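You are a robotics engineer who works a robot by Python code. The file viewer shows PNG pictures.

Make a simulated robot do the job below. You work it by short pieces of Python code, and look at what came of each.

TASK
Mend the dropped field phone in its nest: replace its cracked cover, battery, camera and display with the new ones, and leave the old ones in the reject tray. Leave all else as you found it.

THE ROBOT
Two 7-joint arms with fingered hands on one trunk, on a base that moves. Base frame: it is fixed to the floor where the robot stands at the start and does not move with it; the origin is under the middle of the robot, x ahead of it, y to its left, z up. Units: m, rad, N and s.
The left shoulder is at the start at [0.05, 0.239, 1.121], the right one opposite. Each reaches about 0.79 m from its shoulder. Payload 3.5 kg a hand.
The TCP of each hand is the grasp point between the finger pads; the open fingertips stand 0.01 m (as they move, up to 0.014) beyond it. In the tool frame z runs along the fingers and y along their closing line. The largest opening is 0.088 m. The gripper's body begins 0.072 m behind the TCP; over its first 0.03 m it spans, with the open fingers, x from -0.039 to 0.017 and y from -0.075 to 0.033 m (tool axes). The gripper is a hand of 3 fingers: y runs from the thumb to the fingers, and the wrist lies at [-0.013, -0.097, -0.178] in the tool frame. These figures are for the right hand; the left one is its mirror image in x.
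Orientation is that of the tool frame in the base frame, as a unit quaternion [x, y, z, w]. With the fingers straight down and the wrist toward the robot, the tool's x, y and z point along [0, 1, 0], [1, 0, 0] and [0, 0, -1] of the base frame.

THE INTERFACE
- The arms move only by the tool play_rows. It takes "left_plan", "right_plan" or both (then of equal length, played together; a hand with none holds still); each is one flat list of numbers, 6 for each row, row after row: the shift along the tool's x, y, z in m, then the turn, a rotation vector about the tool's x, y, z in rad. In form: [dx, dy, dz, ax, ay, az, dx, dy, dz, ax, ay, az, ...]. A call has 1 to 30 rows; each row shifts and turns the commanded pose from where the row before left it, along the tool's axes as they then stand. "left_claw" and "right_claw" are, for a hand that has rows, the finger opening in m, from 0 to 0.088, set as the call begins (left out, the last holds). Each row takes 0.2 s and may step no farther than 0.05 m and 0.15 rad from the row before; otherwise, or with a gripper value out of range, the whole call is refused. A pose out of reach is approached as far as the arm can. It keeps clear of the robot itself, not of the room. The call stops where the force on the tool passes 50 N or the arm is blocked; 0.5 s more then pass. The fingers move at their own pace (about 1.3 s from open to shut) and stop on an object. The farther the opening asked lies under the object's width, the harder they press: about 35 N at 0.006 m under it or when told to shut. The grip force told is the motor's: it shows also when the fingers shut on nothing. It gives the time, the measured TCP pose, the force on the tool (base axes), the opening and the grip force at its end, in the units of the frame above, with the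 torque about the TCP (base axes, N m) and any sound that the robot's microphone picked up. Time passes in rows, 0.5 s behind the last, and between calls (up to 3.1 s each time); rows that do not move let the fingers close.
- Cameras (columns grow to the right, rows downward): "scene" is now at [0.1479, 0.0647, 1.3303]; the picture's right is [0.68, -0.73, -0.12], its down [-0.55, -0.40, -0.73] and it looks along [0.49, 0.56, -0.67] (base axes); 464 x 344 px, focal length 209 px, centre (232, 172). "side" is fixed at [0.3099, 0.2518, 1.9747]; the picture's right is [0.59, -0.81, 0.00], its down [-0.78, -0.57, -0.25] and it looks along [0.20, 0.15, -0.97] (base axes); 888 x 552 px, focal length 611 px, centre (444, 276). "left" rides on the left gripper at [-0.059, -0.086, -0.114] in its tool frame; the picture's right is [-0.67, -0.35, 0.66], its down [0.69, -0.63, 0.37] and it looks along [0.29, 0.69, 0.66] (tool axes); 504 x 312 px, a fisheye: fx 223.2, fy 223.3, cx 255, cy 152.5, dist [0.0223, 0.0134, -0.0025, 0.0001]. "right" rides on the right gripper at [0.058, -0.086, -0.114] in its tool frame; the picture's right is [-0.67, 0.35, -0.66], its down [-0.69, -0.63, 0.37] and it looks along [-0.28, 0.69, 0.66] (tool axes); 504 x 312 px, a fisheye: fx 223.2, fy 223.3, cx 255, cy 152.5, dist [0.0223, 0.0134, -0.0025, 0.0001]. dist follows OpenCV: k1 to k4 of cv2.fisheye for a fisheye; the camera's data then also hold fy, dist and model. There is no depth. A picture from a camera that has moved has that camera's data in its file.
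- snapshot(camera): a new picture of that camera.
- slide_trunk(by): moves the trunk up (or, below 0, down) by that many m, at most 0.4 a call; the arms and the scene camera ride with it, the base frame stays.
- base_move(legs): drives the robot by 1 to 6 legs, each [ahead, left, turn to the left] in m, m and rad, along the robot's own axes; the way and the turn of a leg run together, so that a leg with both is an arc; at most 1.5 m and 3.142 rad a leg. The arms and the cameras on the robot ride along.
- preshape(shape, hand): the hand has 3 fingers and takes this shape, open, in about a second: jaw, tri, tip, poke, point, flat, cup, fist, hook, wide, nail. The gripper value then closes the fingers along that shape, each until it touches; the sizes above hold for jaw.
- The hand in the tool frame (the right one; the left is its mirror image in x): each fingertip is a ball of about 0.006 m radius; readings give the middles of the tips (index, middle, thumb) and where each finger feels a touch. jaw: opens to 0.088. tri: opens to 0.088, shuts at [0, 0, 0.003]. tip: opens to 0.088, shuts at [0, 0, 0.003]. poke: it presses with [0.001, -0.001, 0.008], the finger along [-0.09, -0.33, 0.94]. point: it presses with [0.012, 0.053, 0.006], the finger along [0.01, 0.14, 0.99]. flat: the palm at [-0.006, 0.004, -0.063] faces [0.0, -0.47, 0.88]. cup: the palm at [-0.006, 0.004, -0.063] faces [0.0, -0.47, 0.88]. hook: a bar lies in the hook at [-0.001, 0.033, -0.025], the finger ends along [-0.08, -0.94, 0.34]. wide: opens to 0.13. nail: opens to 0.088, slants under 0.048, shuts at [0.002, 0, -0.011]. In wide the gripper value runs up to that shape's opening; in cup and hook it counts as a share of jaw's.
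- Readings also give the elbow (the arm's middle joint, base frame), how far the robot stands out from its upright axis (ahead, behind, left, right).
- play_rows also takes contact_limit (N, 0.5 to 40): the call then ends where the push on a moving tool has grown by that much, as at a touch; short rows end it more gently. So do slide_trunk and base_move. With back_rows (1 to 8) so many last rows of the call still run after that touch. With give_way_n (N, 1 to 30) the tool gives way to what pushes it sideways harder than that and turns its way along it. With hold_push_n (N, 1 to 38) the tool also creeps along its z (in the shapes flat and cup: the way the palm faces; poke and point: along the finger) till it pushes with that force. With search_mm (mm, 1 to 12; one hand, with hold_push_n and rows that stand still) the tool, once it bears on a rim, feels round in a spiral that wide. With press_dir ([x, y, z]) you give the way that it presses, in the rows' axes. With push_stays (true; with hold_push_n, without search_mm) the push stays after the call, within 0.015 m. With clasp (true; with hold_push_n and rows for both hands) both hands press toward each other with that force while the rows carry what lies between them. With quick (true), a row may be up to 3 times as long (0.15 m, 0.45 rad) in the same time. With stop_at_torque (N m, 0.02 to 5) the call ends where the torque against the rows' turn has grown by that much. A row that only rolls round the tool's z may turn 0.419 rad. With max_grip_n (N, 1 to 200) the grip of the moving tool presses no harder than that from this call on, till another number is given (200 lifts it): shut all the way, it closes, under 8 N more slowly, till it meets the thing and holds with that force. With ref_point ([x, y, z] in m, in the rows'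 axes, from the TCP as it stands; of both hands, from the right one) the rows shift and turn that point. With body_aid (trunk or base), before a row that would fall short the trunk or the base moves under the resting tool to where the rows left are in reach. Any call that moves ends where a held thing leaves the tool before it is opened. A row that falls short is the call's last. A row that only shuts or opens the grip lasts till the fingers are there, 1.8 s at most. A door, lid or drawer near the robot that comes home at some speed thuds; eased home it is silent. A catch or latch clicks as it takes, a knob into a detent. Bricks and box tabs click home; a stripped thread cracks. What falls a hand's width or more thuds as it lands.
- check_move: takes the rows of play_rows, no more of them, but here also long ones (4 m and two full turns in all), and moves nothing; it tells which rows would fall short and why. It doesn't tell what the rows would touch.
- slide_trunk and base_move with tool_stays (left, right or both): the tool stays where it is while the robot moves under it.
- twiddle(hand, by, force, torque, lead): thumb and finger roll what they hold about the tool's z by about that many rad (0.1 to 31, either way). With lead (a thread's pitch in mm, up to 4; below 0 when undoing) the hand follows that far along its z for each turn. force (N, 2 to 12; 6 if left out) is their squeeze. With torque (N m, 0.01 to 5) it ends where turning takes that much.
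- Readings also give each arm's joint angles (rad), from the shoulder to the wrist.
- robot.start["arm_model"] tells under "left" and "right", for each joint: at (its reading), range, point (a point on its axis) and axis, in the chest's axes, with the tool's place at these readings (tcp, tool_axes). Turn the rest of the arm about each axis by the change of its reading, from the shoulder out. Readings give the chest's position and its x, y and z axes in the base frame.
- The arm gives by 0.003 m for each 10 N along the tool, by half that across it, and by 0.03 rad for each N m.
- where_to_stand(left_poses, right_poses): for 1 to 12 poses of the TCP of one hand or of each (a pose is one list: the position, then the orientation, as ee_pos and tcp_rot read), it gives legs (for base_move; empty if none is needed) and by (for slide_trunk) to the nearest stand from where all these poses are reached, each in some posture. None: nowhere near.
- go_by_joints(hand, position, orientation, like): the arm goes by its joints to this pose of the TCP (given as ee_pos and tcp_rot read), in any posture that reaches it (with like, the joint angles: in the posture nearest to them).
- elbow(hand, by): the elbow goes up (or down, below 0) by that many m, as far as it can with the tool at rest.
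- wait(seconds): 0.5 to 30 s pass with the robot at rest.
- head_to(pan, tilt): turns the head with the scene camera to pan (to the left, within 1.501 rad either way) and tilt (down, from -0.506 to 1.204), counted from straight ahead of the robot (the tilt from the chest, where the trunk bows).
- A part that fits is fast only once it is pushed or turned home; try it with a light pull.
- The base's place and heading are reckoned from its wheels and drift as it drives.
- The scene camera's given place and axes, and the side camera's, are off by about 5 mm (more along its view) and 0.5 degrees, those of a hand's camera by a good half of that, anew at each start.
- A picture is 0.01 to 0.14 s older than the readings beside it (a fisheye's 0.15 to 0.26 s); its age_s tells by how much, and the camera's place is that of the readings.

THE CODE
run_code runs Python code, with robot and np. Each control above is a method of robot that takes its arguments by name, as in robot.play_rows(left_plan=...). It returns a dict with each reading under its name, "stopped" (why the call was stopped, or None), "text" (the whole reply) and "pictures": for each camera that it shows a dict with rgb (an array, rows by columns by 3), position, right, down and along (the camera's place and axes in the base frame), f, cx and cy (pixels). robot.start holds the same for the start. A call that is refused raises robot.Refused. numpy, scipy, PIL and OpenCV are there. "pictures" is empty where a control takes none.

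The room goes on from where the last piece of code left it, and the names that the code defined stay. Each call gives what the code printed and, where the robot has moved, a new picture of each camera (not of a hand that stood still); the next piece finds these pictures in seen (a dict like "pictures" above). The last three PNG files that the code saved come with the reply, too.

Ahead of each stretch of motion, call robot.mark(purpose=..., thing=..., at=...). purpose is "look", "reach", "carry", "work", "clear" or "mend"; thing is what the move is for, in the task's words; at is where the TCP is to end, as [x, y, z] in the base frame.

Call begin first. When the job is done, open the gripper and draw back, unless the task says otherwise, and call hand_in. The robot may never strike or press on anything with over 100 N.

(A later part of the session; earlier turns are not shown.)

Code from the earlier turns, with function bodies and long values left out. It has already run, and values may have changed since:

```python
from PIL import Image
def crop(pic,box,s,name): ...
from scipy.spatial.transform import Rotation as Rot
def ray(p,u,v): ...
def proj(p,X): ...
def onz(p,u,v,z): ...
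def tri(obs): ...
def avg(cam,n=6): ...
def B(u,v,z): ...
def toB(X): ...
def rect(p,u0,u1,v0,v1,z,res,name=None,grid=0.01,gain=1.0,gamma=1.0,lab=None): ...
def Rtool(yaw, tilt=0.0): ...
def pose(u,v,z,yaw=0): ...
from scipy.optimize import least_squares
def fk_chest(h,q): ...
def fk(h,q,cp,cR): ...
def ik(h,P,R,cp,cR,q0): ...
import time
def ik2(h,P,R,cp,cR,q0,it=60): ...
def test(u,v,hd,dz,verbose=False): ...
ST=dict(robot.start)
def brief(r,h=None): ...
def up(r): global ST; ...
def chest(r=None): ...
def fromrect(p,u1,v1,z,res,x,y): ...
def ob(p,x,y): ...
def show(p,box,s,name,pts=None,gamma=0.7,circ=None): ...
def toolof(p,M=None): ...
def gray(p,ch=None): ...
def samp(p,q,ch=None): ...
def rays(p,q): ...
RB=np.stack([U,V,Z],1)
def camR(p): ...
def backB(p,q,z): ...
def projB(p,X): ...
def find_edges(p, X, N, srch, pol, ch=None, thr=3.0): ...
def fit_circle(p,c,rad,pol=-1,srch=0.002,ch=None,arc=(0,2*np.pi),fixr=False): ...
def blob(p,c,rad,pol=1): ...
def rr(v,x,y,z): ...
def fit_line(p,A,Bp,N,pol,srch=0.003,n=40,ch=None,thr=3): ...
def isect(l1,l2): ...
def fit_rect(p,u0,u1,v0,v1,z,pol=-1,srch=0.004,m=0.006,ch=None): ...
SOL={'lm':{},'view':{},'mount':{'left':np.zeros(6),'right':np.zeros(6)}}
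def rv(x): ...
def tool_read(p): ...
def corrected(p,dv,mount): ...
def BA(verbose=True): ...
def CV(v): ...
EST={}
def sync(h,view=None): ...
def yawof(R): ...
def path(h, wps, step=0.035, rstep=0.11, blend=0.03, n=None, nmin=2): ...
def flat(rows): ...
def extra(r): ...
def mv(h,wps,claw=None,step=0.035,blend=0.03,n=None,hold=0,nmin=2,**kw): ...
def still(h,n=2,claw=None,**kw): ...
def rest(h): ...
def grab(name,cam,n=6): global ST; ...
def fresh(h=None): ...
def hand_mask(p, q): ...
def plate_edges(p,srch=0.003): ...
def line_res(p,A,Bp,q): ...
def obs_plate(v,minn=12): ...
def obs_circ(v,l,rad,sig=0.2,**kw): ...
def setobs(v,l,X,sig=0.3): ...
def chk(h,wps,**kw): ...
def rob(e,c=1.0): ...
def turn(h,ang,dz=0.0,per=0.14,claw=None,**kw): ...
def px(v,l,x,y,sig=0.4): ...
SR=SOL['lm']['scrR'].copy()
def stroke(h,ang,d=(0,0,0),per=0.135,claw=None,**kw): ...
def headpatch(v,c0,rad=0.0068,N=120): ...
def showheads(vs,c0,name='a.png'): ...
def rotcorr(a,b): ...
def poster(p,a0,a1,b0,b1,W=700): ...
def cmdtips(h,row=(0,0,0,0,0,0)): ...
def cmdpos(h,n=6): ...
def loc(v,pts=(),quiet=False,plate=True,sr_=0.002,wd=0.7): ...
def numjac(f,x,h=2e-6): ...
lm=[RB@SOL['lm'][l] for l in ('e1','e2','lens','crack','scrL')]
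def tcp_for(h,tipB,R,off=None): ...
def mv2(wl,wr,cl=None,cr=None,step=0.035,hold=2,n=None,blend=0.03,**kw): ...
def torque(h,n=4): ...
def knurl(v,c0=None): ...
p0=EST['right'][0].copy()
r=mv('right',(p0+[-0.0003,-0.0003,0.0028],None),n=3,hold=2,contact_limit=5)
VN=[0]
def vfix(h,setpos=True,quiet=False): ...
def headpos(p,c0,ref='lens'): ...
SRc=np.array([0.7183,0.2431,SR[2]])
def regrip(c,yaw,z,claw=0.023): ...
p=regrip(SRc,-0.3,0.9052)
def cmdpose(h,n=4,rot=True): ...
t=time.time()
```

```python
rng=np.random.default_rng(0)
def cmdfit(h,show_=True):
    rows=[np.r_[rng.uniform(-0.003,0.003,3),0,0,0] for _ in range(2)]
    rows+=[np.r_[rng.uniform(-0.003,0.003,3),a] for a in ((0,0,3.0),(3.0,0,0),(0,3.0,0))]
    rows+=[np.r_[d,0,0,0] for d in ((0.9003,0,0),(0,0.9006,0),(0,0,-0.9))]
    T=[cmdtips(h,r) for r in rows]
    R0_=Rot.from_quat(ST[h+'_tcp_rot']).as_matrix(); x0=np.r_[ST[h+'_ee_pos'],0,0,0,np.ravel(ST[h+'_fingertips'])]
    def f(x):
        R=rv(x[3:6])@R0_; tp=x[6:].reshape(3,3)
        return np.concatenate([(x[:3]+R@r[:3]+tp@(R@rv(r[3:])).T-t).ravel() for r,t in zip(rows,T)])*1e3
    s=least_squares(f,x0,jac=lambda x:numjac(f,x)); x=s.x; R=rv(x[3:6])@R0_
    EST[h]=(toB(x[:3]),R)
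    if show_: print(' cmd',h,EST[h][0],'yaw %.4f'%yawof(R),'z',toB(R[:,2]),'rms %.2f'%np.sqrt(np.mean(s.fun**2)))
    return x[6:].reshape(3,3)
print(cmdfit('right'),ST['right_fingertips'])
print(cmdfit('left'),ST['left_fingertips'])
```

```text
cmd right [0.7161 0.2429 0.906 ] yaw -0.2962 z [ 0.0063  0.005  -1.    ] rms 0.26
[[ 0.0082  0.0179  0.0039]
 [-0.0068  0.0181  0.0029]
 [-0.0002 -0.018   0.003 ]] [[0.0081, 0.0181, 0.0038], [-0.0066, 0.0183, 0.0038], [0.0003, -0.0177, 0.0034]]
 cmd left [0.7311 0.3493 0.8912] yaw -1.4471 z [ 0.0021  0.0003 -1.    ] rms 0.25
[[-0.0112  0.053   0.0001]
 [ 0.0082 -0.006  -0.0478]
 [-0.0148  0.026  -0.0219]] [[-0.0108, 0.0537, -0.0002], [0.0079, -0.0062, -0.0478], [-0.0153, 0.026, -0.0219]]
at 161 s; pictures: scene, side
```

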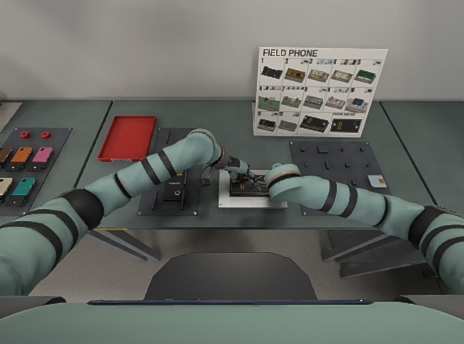

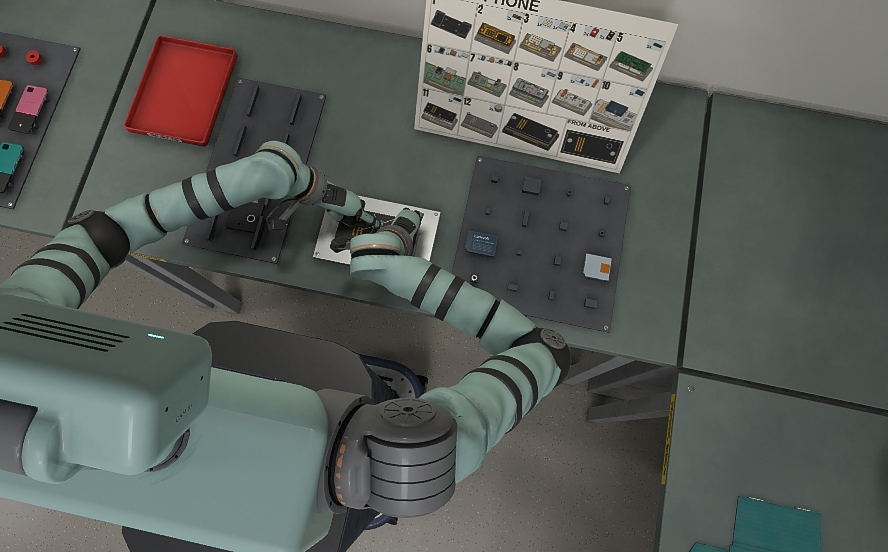

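```python
def play(h,rows,claw=None,quiet=False,**kw):
    a={h+'_plan':flat(rows)}
    if claw is not None: a[h+'_claw']=claw
    r=up(robot.play_rows(**a,**kw))
    s='t=%.1f %s B=%s w=%.4f gf=%.1f F=%s T=%s'%(r['time_s'],h[0],toB(r[h+'_ee_pos']),r[h+'_grip_width'],r[h+'_gripper_force'],np.round(toB(r[h+'_wrist_force']),1),np.round(toB(r[h+'_ft_torque']),2))
    if h+'_mean force' in r: s+=' meanF=%s'%np.round(toB(r[h+'_mean force']),1)
    print(s)
    if not quiet:
        for l in r['text'].split('\n'):
            if l.startswith(h+'_touch'): print('   ',l,'tips',r[h+'_fingertips'])
            elif not l.startswith(('time_s','left_','right_','trunk travel','robot x','stands out','chest','head pan','left joints','right joints')): print('  >',l)
    return r
def mv(h,wps,claw=None,step=0.035,blend=0.03,n=None,hold=0,nmin=2,**kw):
    if not isinstance(wps,list): wps=[wps]
    rows,end=path(h,wps,step=step,blend=blend,n=n,nmin=nmin)
    if hold: rows=np.vstack([rows,np.zeros((hold,6))])
    r=play(h,rows,claw,**kw)
    if r['stopped'] or any(k in kw for k in('hold_push_n','give_way_n')): cmdfit(h)
    else: EST[h]=end
    return r
def still(h,n=2,claw=None,**kw):
    r=play(h,np.zeros((n,6)),claw,**kw)
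    if r['stopped'] or any(k in kw for k in('hold_push_n','give_way_n')): cmdfit(h)
    return r
def stroke(h,ang,d=(0,0,0),per=0.135,claw=None,hold=0,**kw):
    n=int(np.ceil(abs(ang)/per))+1; w=np.ones(n); w[0]=w[-1]=0.5; w/=w.sum()
    p,R=EST[h]; rows=[]; d=np.array(d,float)
    for k in range(n):
        rows.append(np.r_[R.T@(RB@d)*w[k],0,0,-ang*w[k]]); R=R@rv([0,0,-ang*w[k]])
    r=play(h,np.vstack([rows,np.zeros((hold,6))]),claw,**kw)
    if r['stopped'] or any(k in kw for k in('hold_push_n','give_way_n')): cmdfit(h)
    else: EST[h]=(p+d,R)
    return r
def vis(h,quiet=False,n=6):
    VN[0]+=1; v=h[0].upper()+'v%d'%VN[0]; grab(v,h,n); p=loc(v,quiet=quiet); p['name']=v; p['err']=toB(p['tp'])-EST[h][0]
    if not quiet: print('   err vs cmd',np.round(p['err']*1e3,1))
    return p
r=mv('right',((0.7183,0.2440,0.9050),Rtool(-0.3)),n=1,hold=1)
r=still('right',3,claw=0.0,max_grip_n=7)
r=stroke('right',1.55,d=(0,-0.0014,0.002),per=0.1,max_grip_n=14,hold=2)
p=vis('right')
show(p,(215,155,285,235),10,'b.png',pts=[RB@(SR+[0,0,k*0.002]) for k in range(3)],gamma=0.45)
```

```text
t=161.8 r B=[0.7184 0.2417 0.9056] w=0.0231 gf=0.0 F=[0.1 0.5 2. ] T=[ 0.02 -0.02  0.02]
    right_touch: [[0.0099, 0.0192, 0.0096], -, -] tips [[0.0081, 0.0181, 0.0038], [-0.0066, 0.0183, 0.0038], [-0.0007, -0.0173, 0.0014]]
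t=163.1 r B=[0.7187 0.2416 0.9058] w=0.0039 gf=6.7 F=[0.1 0.6 3.9] T=[-0.   -0.01 -0.04] meanF=[0.2 0.4 3.5]
    right_touch: [[0.0061, 0.0061, 0.0057], [-0.0041, 0.0037, 0.0028], [0.0011, -0.0089, 0.0039]] tips [[0.008, 0.0066, 0.0042], [-0.0081, 0.0075, 0.0026], [-0.0003, -0.0126, 0.0035]]
t=167.1 r B=[0.7192 0.2415 0.9067] w=0.0018 gf=13.8 F=[-0.1  2.2 -3.5] T=[ 0.06 -0.02  0.01] meanF=[ 1.2  1.2 -2.6]
    right_touch: [[0.0071, 0.0061, 0.0045], [-0.0043, 0.0061, 0.0065], [0.0014, -0.0066, 0.003]] tips [[0.009, 0.0062, 0.0042], [-0.0081, 0.0075, 0.0026], [0.0009, -0.0091, 0.0034]]
Rv2 n [50, 2, 28, 21] res [-0.06, -0.06, -0.03, 0.03] dv [0.43 0.74 0.2 ] [ 1.1  0.3 -6.4] TCP [0.7198 0.2425 0.9066] yaw 1.2435 z [ 0.0029 -0.0004 -1.    ]
   err vs cmd [ 1.5 -0.1 -0.4]
at 167 s; pictures: scene, right, left, side, b.png
```

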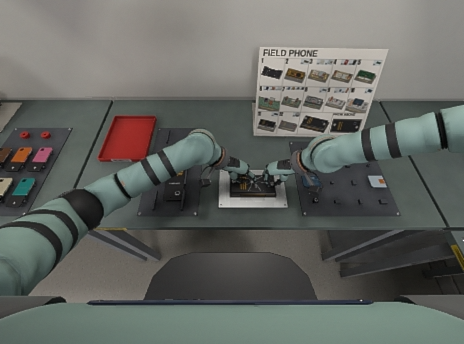

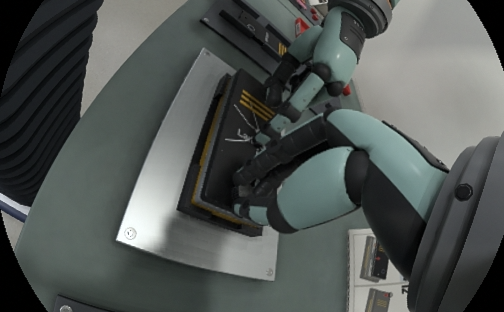

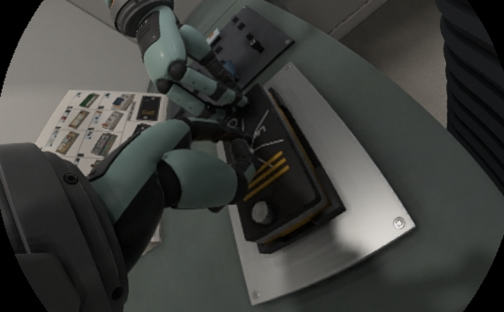

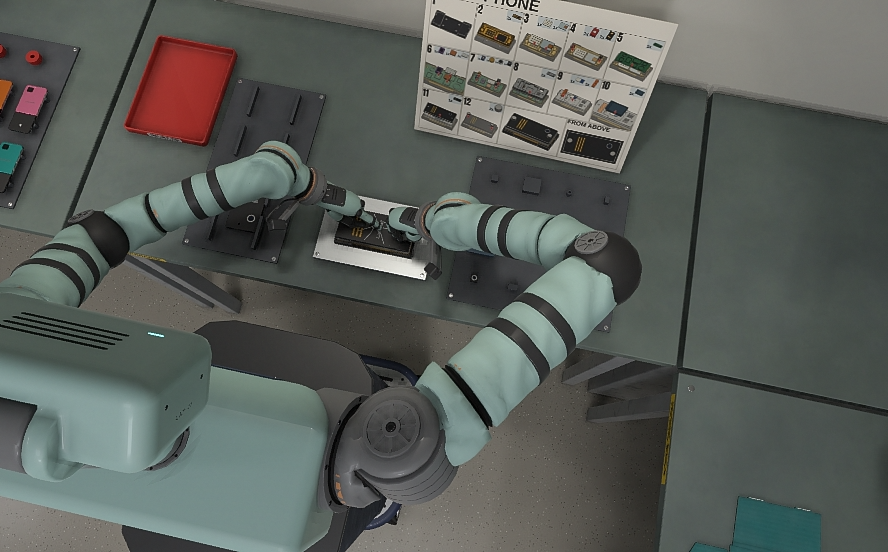

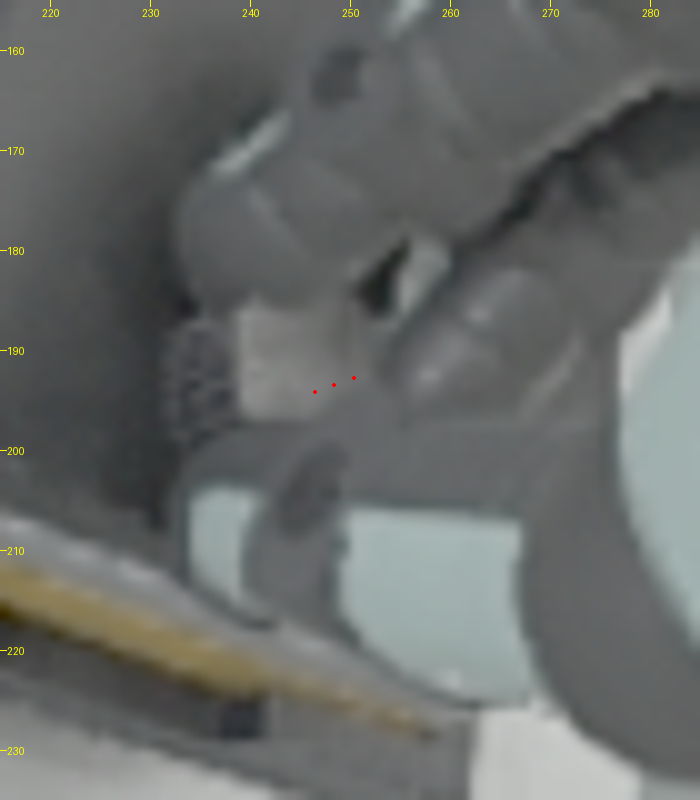

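```python
def undo_cycle(c,z,y0=-0.3,ang=1.55,rise=0.0022,grip=12,dv0=0.0009):
    still('right',1,claw=0.022,quiet=True)
    mv('right',((c[0],c[1]+dv0,z+0.0008),Rtool(y0)),step=0.045,hold=2,quiet=True)
    p=vis('right'); hp=headpos(p,c)
    still('right',3,claw=0.0,max_grip_n=7)
    r=stroke('right',ang,d=(-0.0003,-dv0-0.0003,rise),per=0.11,max_grip_n=grip,hold=2)
    return r,hp
r,hp=undo_cycle(SRc,0.9050)
p=vis('right')
show(p,(215,155,285,235),10,'b.png',pts=[RB@(SR+[0,0,k*0.002]) for k in range(3)],gamma=0.45)
```

```text
t=169.2 r B=[0.7188 0.2415 0.9081] w=0.0225 gf=0.0 F=[-0.2  0.4 -0.2] T=[ 0.01 -0.    0.04] meanF=[-0.   0.4 -0.6]
t=173.2 r B=[0.7188 0.2442 0.9055] w=0.0225 gf=0.0 F=[ 0.5 -0.9  0.4] T=[ 0.01 -0.02 -0.02] meanF=[0.  0.1 0.1]
Rv3 n [41, 19, 5, 24] res [-0.02, 0.0, 0.01, -0.02] dv [ 0.31  0.06 -0.49] [ 0.3 -0.2  1.5] TCP [0.7192 0.2444 0.9052] yaw -0.2937 z [-0.003   0.0016 -1.    ]
   err vs cmd [ 0.9  0.4 -0.6]
  head [0.7187 0.2424 0.9038] e 0.16 apparent rise 0.88 mm, side -0.15
t=174.9 r B=[0.7191 0.2442 0.9053] w=0.0053 gf=7.0 F=[-0.8  0.9  2.6] T=[-0.01  0.01  0.03] meanF=[0.3 0.6 1.4]
    right_touch: [[0.0051, 0.0041, 0.0056], [-0.0062, 0.0058, 0.005], [-0.0005, -0.0067, 0.0037]] tips [[0.0083, 0.0055, 0.0023], [-0.0074, 0.0097, 0.0032], [0.0, -0.0116, 0.002]]
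t=179.0 r B=[0.7158 0.2432 0.9059] w=0.0038 gf=12.1 F=[-2.2  1.1 -2.9] T=[0.03 0.02 0.01] meanF=[-2.3  2.  -2.8]
    right_touch: [[0.0051, 0.004, 0.0022], [-0.0049, 0.0081, 0.0036], [-0.0015, -0.0054, 0.0021]] tips [[0.0077, 0.0059, 0.003], [-0.0069, 0.0087, 0.0041], [0.0001, -0.0097, 0.0026]]
Rv4 n [50, 1, 30, 21] res [-0.02, -0.69, -0.0, -0.02] dv [ 0.26  1.29 -0.8 ] [-0.7 -0.1 -1.4] TCP [0.7167 0.2435 0.9056] yaw 1.2461 z [-0.0007  0.0042 -1.    ]
   err vs cmd [-1.3  0.7 -2.4]
at 179 s; pictures: scene, side, b.png
```

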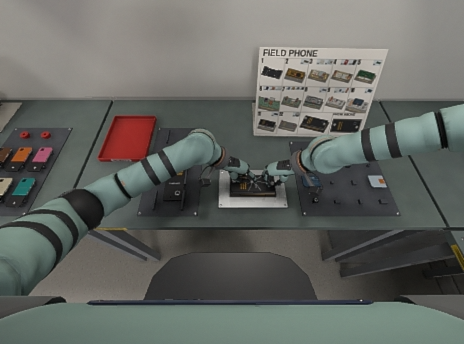

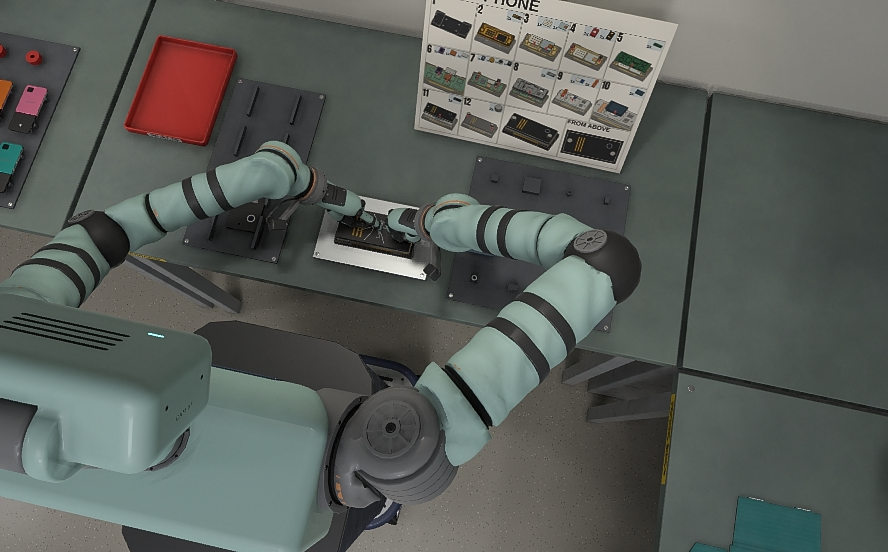

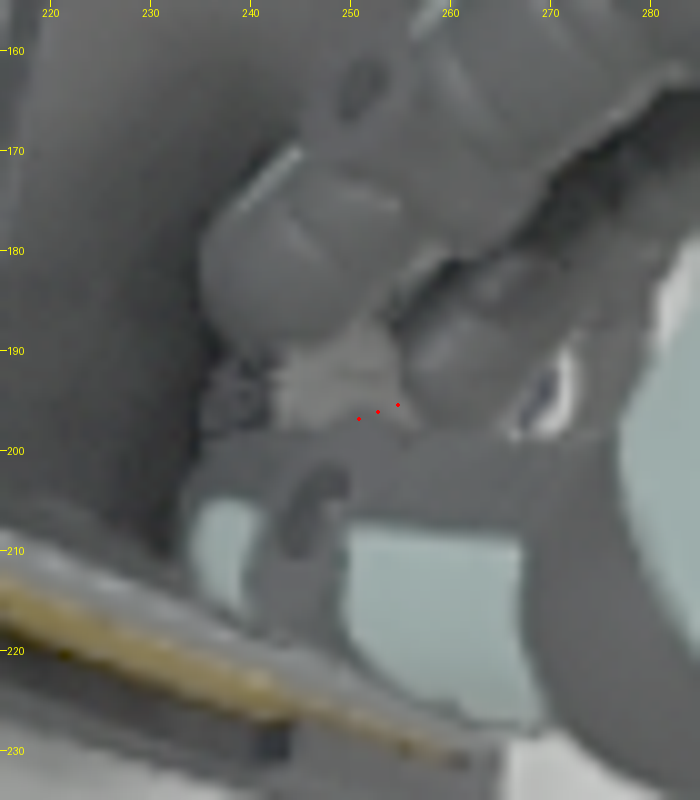

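```python
for k in range(3):
    r,hp=undo_cycle(SRc,0.9052+0.0002*k,dv0=0.0003,rise=0.0025)
    if toB(r['right_mean force'])[2]>-1.3 or r['stopped']: break
p=vis('right')
show(p,(215,155,285,235),10,'b.png',pts=[RB@(SR+[0,0,k*0.002]) for k in range(3)],gamma=0.45)
```

```text
t=180.3 r B=[0.7167 0.2421 0.907 ] w=0.0223 gf=0.1 F=[-0.9  0.7 -0.8] T=[ 0.02  0.01 -0.01] meanF=[-0.9  0.4 -1.3]
t=184.2 r B=[0.7177 0.2431 0.9044] w=0.0222 gf=0.1 F=[0.3 0.6 2.7] T=[ 0.03  0.06 -0.03] meanF=[0.6 0.6 2.3]
Rv5 n [40, 26, 4, 24] res [0.0, -0.02, 0.0, 0.03] dv [0.75 0.4  0.71] [ 0.9 -0.6  4.6] TCP [0.7182 0.2432 0.9052] yaw -0.2977 z [-0.0014 -0.0007 -0.9999]
   err vs cmd [-0.1 -0.2 -0.8]
  head [0.719  0.2422 0.9038] e 0.24 apparent rise 1.21 mm, side 0.05
t=185.3 r B=[0.7178 0.2429 0.9045] w=0.0064 gf=6.7 F=[-0.6 -0.8  2.3] T=[0.02 0.02 0.  ] meanF=[0.  0.2 3.3]
    right_touch: [[0.0047, 0.0059, 0.0031], [-0.0053, 0.0056, 0.0037], [0.0012, -0.0087, 0.0065]] tips [[0.008, 0.0089, 0.0037], [-0.0071, 0.0088, 0.004], [0.0002, -0.0117, 0.0032]]
t=189.1 r B=[0.7188 0.2414 0.9062] w=0.0072 gf=11.5 F=[-0.9 -1.  -5.4] T=[ 0.   -0.02  0.  ] meanF=[-1.4 -2.  -6. ]
    right_touch: [[0.0048, 0.0057, 0.0027], [-0.0047, 0.0047, 0.0061], [-0.0001, -0.006, 0.002]] tips [[0.0082, 0.0083, 0.0036], [-0.0088, 0.0081, 0.0027], [-0.0006, -0.0101, 0.0017]]
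t=191.4 r B=[0.7193 0.2433 0.9065] w=0.0209 gf=0.0 F=[-0.3  0.5  0.3] T=[-0.03  0.   -0.03] meanF=[-0.3 -0.4 -0.6]
t=195.6 r B=[0.7187 0.2434 0.906 ] w=0.0211 gf=0.1 F=[1.1 0.5 0.7] T=[ 0.01 -0.    0.01] meanF=[-0.1  0.1 -0.1]
Rv6 n [40, 24, 5, 22] res [-0.01, -0.04, 0.09, -0.02] dv [ 0.25 -0.57 -0.4 ] [-0.  -0.2  0.5] TCP [0.719  0.2431 0.9054] yaw -0.2970 z [ 0.0007 -0.0024 -1.    ]
   err vs cmd [ 0.7 -0.3 -0.8]
  head [0.7192 0.2426 0.9038] e 0.20 apparent rise 1.04 mm, side 0.39
t=197.7 r B=[0.7182 0.2432 0.9055] w=0.0073 gf=4.8 F=[-0.8  0.2  0. ] T=[-0.01  0.03 -0.01] meanF=[-0.2 -0.1  0.2]
    right_touch: [[0.0042, 0.0059, 0.0029], [-0.0052, 0.0057, 0.0027], [0.0009, -0.007, 0.0023]] tips [[0.0071, 0.0085, 0.0031], [-0.0085, 0.0099, 0.0033], [0.0006, -0.011, 0.0024]]
t=201.7 r B=[0.7175 0.2417 0.9072] w=0.0058 gf=11.7 F=[ 0.3 -1.5 -1.7] T=[ 0.04  0.01 -0.02] meanF=[-0.7 -1.6 -2.4]
    right_touch: [[0.0048, 0.0063, 0.0028], [-0.0047, 0.0052, 0.0045], [-0.0001, -0.0055, 0.0034]] tips [[0.0071, 0.0085, 0.0031], [-0.0085, 0.0099, 0.0033], [0.0003, -0.0098, 0.003]]
t=203.2 r B=[0.7186 0.243  0.9093] w=0.0197 gf=0.1 F=[-0.1 -0.3  0.1] T=[-0.02  0.02  0.03] meanF=[-0.5 -0.3 -1.3]
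t=207.1 r B=[0.7171 0.2421 0.9055] w=0.0197 gf=0.0 F=[-0.   1.7 -0.5] T=[ 0.05 -0.02  0.06] meanF=[ 0.2 -0.4  0.3]
Rv7 n [40, 24, 4, 24] res [-0.01, -0.02, 0.13, 0.0] dv [ 1.01  1.13 -0.33] [ 1.8 -0.7  1. ] TCP [0.7181 0.2438 0.9056] yaw -0.2993 z [-0.0022  0.0007 -1.    ]
   err vs cmd [-0.2  0.4 -0.8]
  head [0.7194 0.242  0.9038] e 0.18 apparent rise 1.68 mm, side 0.23
t=208.4 r B=[0.7166 0.2419 0.9055] w=0.0049 gf=4.6 F=[-0.8 -1.  -0.1] T=[ 0.03 -0.   -0.03] meanF=[-0.  -0.3  0.3]
    right_touch: [[0.0049, 0.0064, 0.0043], [-0.0033, 0.007, 0.0031], [-0.0004, -0.006, 0.0027]] tips [[0.0076, 0.0091, 0.0043], [-0.0076, 0.01, 0.0033], [-0.0003, -0.0103, 0.0032]]
t=212.3 r B=[0.7176 0.2423 0.907 ] w=0.0055 gf=11.5 F=[-1.3 -1.3 -3.8] T=[ 0.01 -0.02  0.02] meanF=[-1.4 -0.6 -3.3]
    right_touch: [[0.0053, 0.0051, 0.0029], [-0.0051, 0.0062, 0.0047], [-0.0002, -0.0048, 0.0034]] tips [[0.0084, 0.0091, 0.0029], [-0.0079, 0.009, 0.0024], [-0.0006, -0.0089, 0.0018]]
Rv8 n [50, 1, 29, 21] res [-0.0, -0.64, -0.01, -0.01] dv [ 0.79  0.93 -0.42] [-0.1 -0.6 -2. ] TCP [0.7185 0.2428 0.9065] yaw 1.2481 z [ 0.0047 -0.0015 -1.    ]
   err vs cmd [ 0.5  0.  -2.4]
at 212 s; pictures: scene, left, side, b.png
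```

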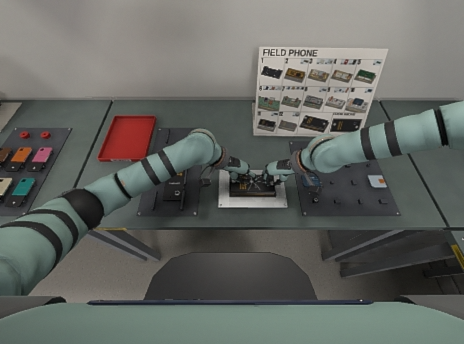

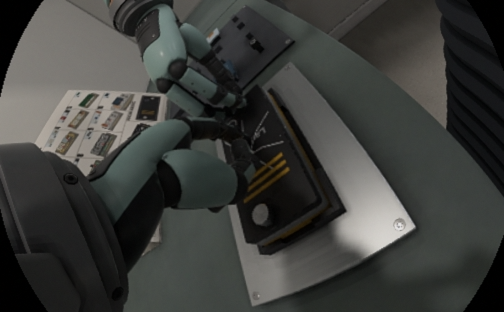

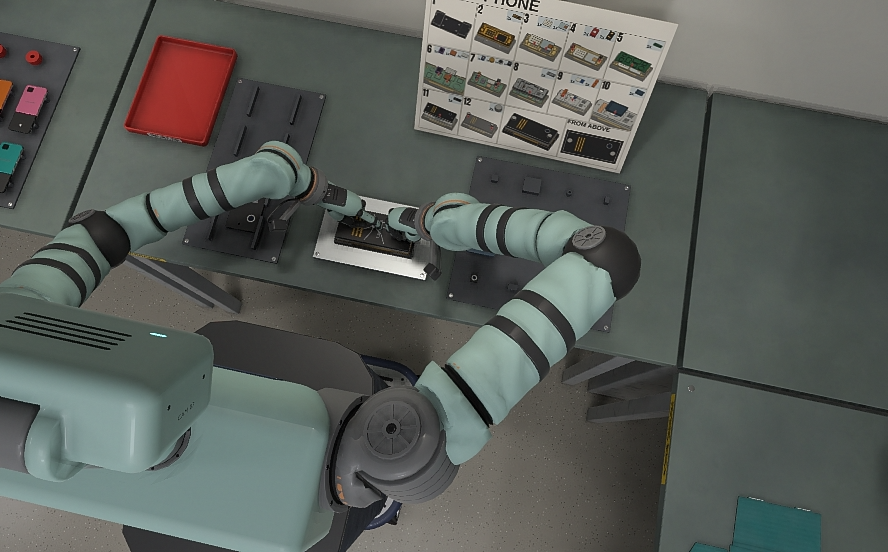

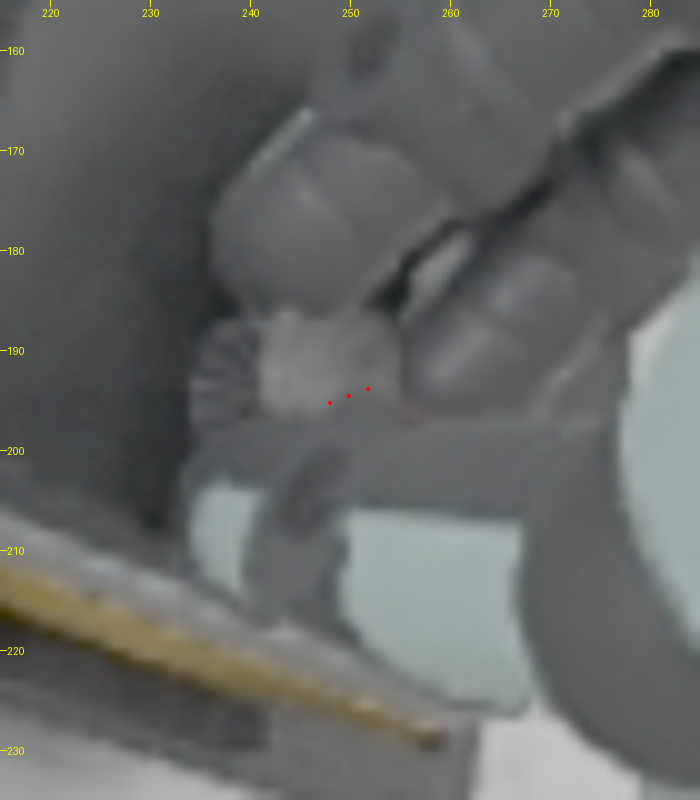

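```python
for k in range(4):
    r,hp=undo_cycle(SRc,0.9057+0.0002*k,dv0=0.0003,rise=0.0025)
    if toB(r['right_mean force'])[2]>-1.3 or r['stopped']: break
p=vis('right')
show(p,(215,155,285,235),10,'b.png',pts=[RB@(SR+[0,0,k*0.002]) for k in range(3)],gamma=0.45)
```

```text
t=213.7 r B=[0.7189 0.2433 0.9079] w=0.0216 gf=0.1 F=[ 0.5 -0.2 -0.3] T=[ 0.01 -0.01  0.01] meanF=[ 0.  -0.5 -1.8]
t=217.9 r B=[0.7177 0.2418 0.9072] w=0.0217 gf=0.0 F=[-0.2 -0.4  0.9] T=[-0.05 -0.01 -0.04] meanF=[-0.1 -0.3 -0.2]
Rv9 n [41, 22, 4, 23] res [-0.02, -0.02, 0.12, -0.0] dv [ 0.76  0.14 -1.26] [ 0.7 -0.4  1.2] TCP [0.7185 0.2423 0.9058] yaw -0.2987 z [-0.0007  0.0001 -1.    ]
   err vs cmd [ 0.2 -1.1 -0.7]
  head [0.7196 0.2426 0.9038] e 0.37 apparent rise 1.37 mm, side 0.72
t=219.6 r B=[0.7177 0.2418 0.907 ] w=0.0067 gf=7.2 F=[-1.8  0.9  0.3] T=[ 0.    0.03 -0.01] meanF=[-0.8  0.3  0.2]
    right_touch: [[0.0048, 0.0063, 0.0028], [-0.0047, 0.0046, 0.0031], [-0.0001, -0.0062, 0.0022]] tips [[0.007, 0.0097, 0.0031], [-0.0079, 0.0086, 0.0031], [0.0, -0.0114, 0.003]]
t=223.7 r B=[0.7195 0.2428 0.9063] w=0.0048 gf=9.8 F=[ 1.8 -3.5 -1.5] T=[-0.01 -0.03  0.  ] meanF=[ 0.7 -1.5 -0.9]
    right_touch: [[0.0055, 0.0071, 0.0024], [-0.0036, 0.0052, 0.0057], [-0.0005, -0.0055, 0.0024]] tips [[0.007, 0.0097, 0.0031], [-0.0076, 0.0068, 0.0033], [-0.001, -0.0095, 0.003]]
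Rv10 n [50, 1, 29, 22] res [-0.02, -0.85, 0.01, -0.03] dv [0.14 0.88 0.1 ] [ 0.5 -0.2 -3.8] TCP [0.7192 0.2432 0.9065] yaw 1.2494 z [-0.0002 -0.003  -1.    ]
   err vs cmd [ 1.2  0.4 -2.5]
at 224 s; pictures: scene, side, b.png
```

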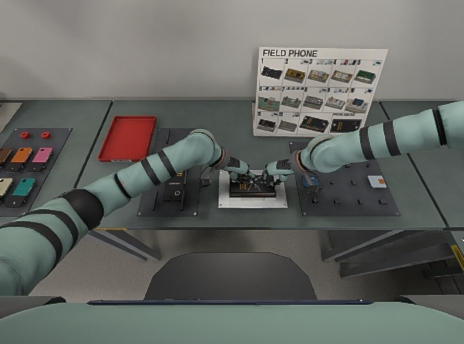

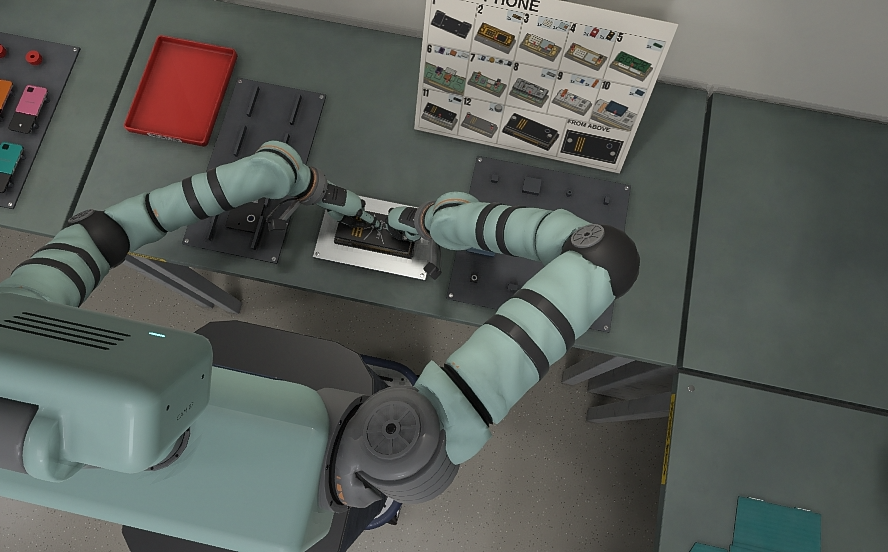

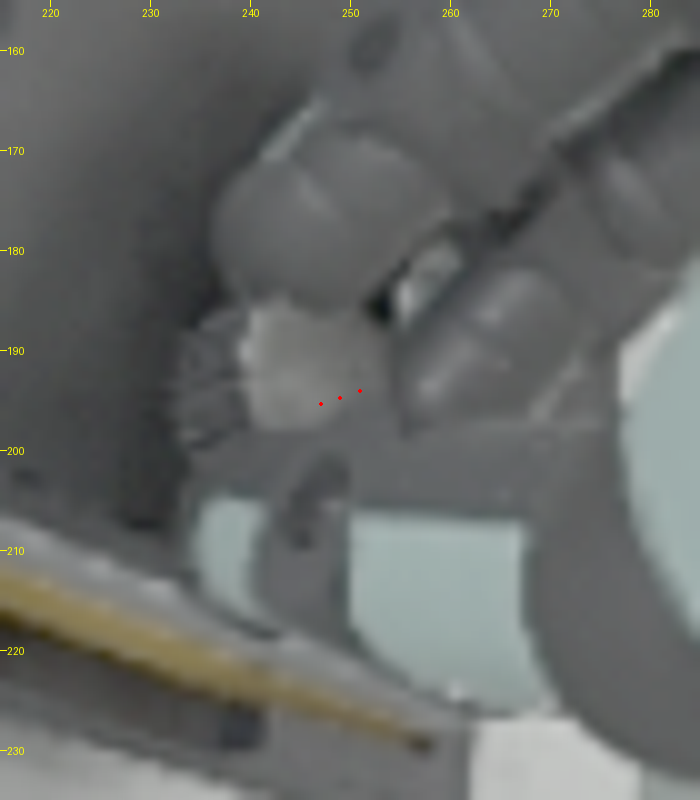

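```python
p0=EST['right'][0].copy()
r=mv('right',(p0+[-0.0005,-0.0005,0.004],None),n=4,hold=2,contact_limit=4)
p=vis('right')
show(p,(200,145,290,245),10,'b.png',pts=[RB@(SR+[0,0,k*0.002]) for k in range(4)],gamma=0.45)
```

```text
t=224.8 r B=[0.7193 0.2425 0.9062] w=0.0053 gf=11.4 F=[ 3.9 -1.9  0. ] T=[ 0.02 -0.04 -0.04]
    right_touch: [[0.0061, 0.0063, 0.0029], [-0.0042, 0.005, 0.0064], [0.0, -0.0054, 0.0026]] tips [[0.0079, 0.0085, 0.0032], [-0.0067, 0.008, 0.0032], [-0.0013, -0.008, 0.0022]]
  > stopped in row 3 (right hand): the force on the tool changed by as much as was asked; the commanded pose now lies on the row's line, as far along as the tool got
 cmd right [0.718  0.2429 0.9079] yaw 1.2515 z [ 0.0002  0.0001 -1.    ] rms 0.25
Rv11 n [50, 1, 29, 20] res [-0.03, 0.77, -0.04, 0.02] dv [ 0.02  0.73 -0.18] [ 0.5  0.  -4.3] TCP [0.7191 0.2429 0.9061] yaw 1.2484 z [ 0.0001 -0.0024 -1.    ]
   err vs cmd [ 1.  -0.  -1.8]
at 225 s; pictures: scene, left, side, b.png
```

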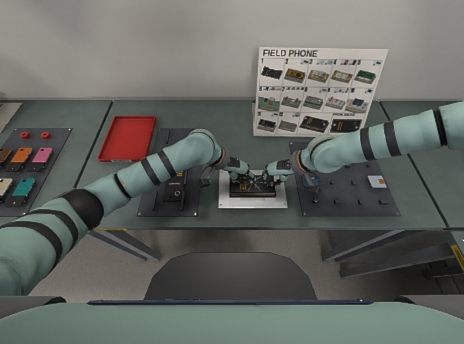

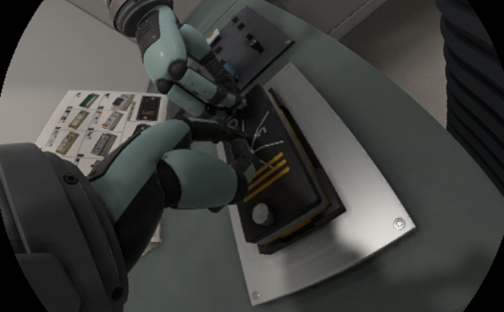

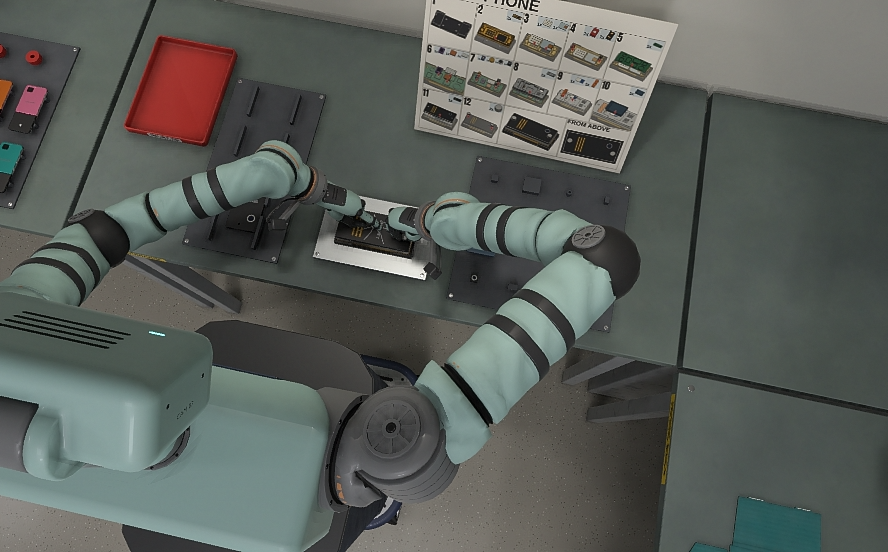

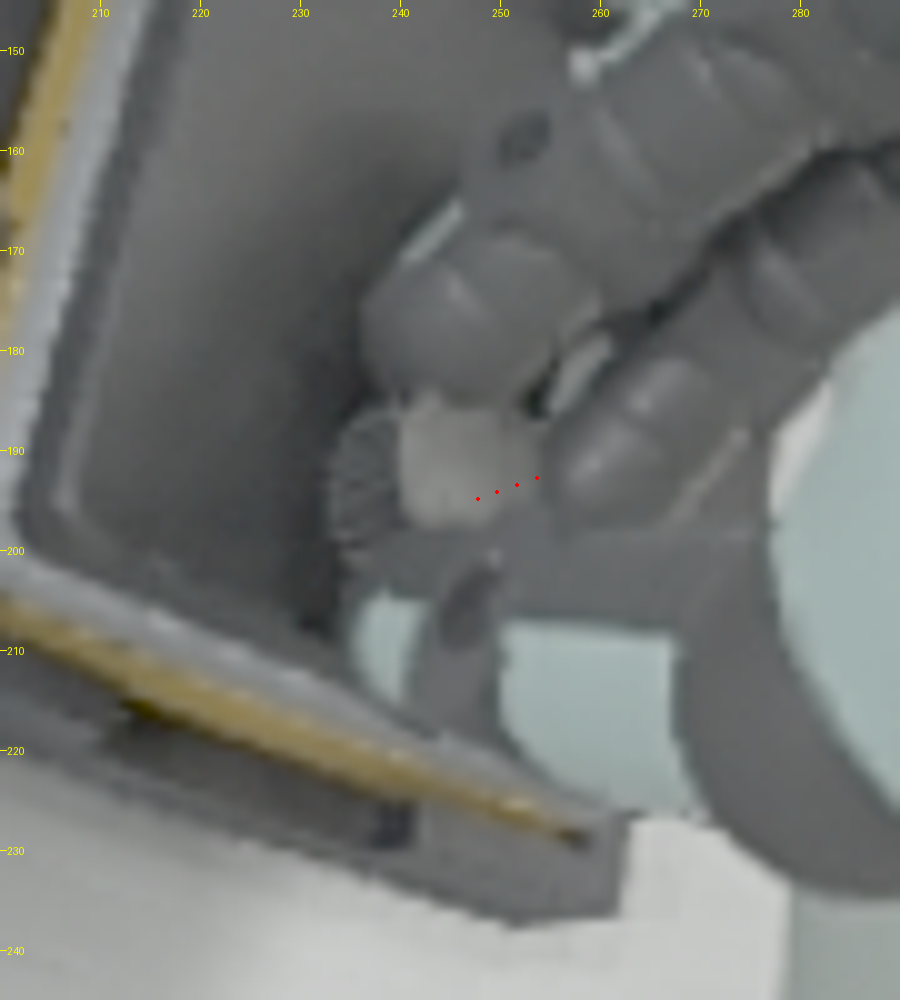

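```python
def rise(v,c0=SR,ref='lens',rr=0.0076):
    p=CV(v); d=toB(p['position'])-c0; a0=np.arctan2(d[1],d[0]); k=-d[:2]/d[2]
    c,rad,e,n=fit_circle(p,c0,0.0068,srch=0.002,fixr=True,arc=(a0-1.7,a0+1.7))
    c2,_,e2,_=fit_circle(p,SOL['lm'][ref],rr,srch=0.0015,fixr=True)
    dd=(c-c0)[:2]-(c2-SOL['lm'][ref])[:2]
    print(v,'rise %.2f side %.2f'%(dd@k/(k@k)*1e3,np.cross(k/np.linalg.norm(k),dd)*1e3),'ref shift',np.round((c2-SOL['lm'][ref])[:2]*1e3,2),'e %.2f %.2f'%(e,e2))
for v in ('R4','R7','Ra','Re','Rr','Rv1','Rv3','Rv5','Rv6','Rv7','Rv9'): rise(v)
ims=[np.array(rect(CV(v),SR[0]-0.016,SR[0]+0.028,SR[1]-0.012,SR[1]+0.026,SR[2],0.00011,grid=0,gain=2.0)) for v in ('Rr','Rv1','Rv3','Rv5','Rv6','Rv7','Rv9','Rv11')]
Image.fromarray(np.vstack([np.hstack(ims[:4]),np.hstack(ims[4:])])).save('b.png')
```

```text
R4 rise 0.16 side -0.21 ref shift [0.1  0.15] e 0.13 0.19
R7 rise -0.15 side 0.04 ref shift [-0.23  0.27] e 0.15 0.11
Ra rise -0.06 side -0.19 ref shift [ 0.45 -0.13] e 0.11 0.09
Re rise -0.19 side -0.17 ref shift [-0.13 -0.03] e 0.14 0.18
Rr rise -0.03 side 0.03 ref shift [-0.61  0.04] e 0.06 0.09
Rv1 rise 0.43 side -0.08 ref shift [-0.29 -0.02] e 0.09 0.10
Rv3 rise 0.68 side -0.11 ref shift [-0.31 -0.11] e 0.11 0.13
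Rv5 rise 0.81 side -0.07 ref shift [-0.12 -0.32] e 0.14 0.14
Rv6 rise 0.85 side 0.00 ref shift [0.03 0.01] e 0.10 0.12
Rv7 rise 1.08 side -0.06 ref shift [ 0.1  -0.21] e 0.13 0.16
Rv9 rise 1.27 side -0.10 ref shift [0.12 0.28] e 0.13 0.15
at 225 s; pictures: b.png
```

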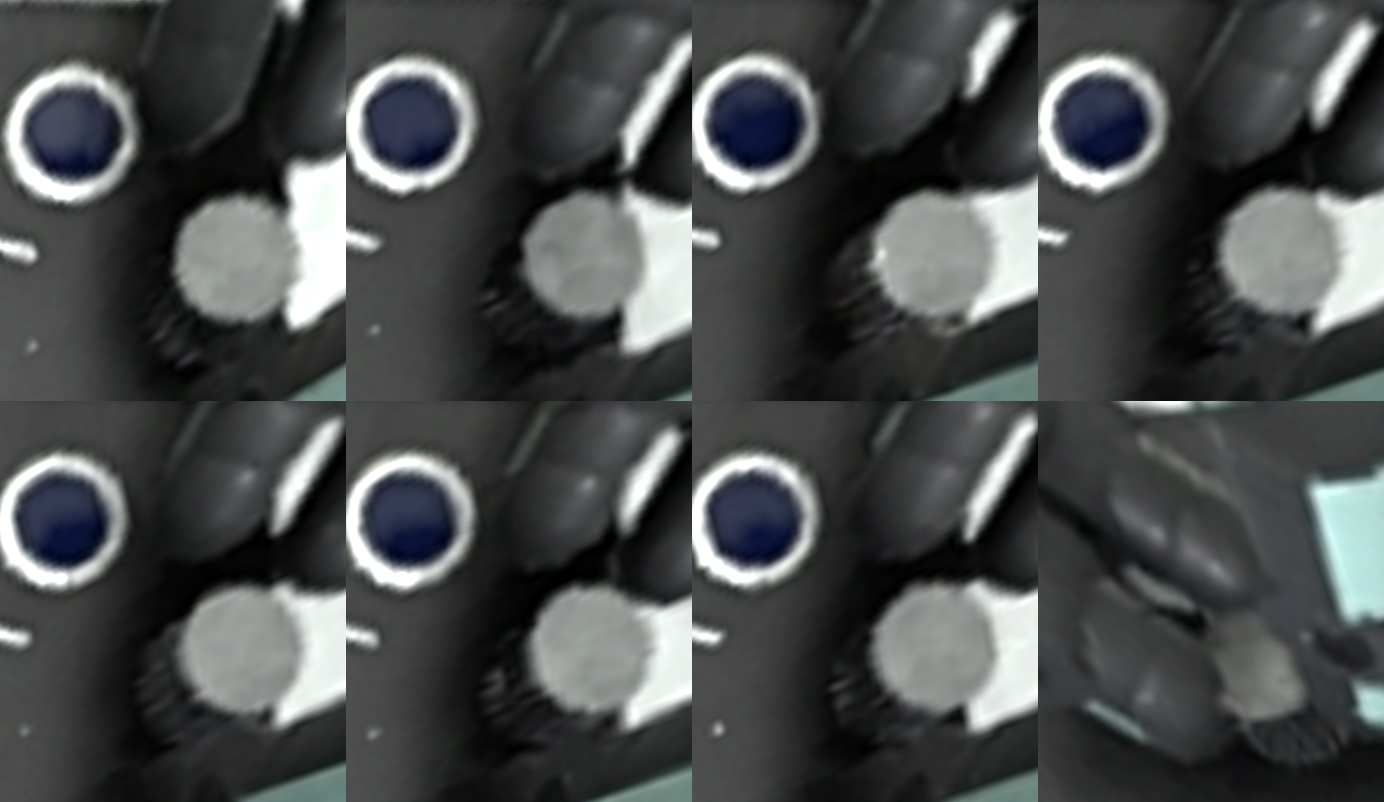

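```python
S1=avg('side',3); C2=avg('scene',3)
crop(S1,(310,170,460,290),8,'a.png'); crop(C2,(200,130,330,215),9,'b.png')
print(robot.check_move(right_plan=flat(np.tile([0,0,0,0,0,-0.1],(8,1))))['text'])
```

```text
every row is in reach
right fingertips at the last pose, as now bent (base frame): [[0.543, 0.515, 0.905], [0.554, 0.526, 0.905], [0.563, 0.511, 0.906]]
at 225 s; pictures: scene, side, a.png, b.png
```

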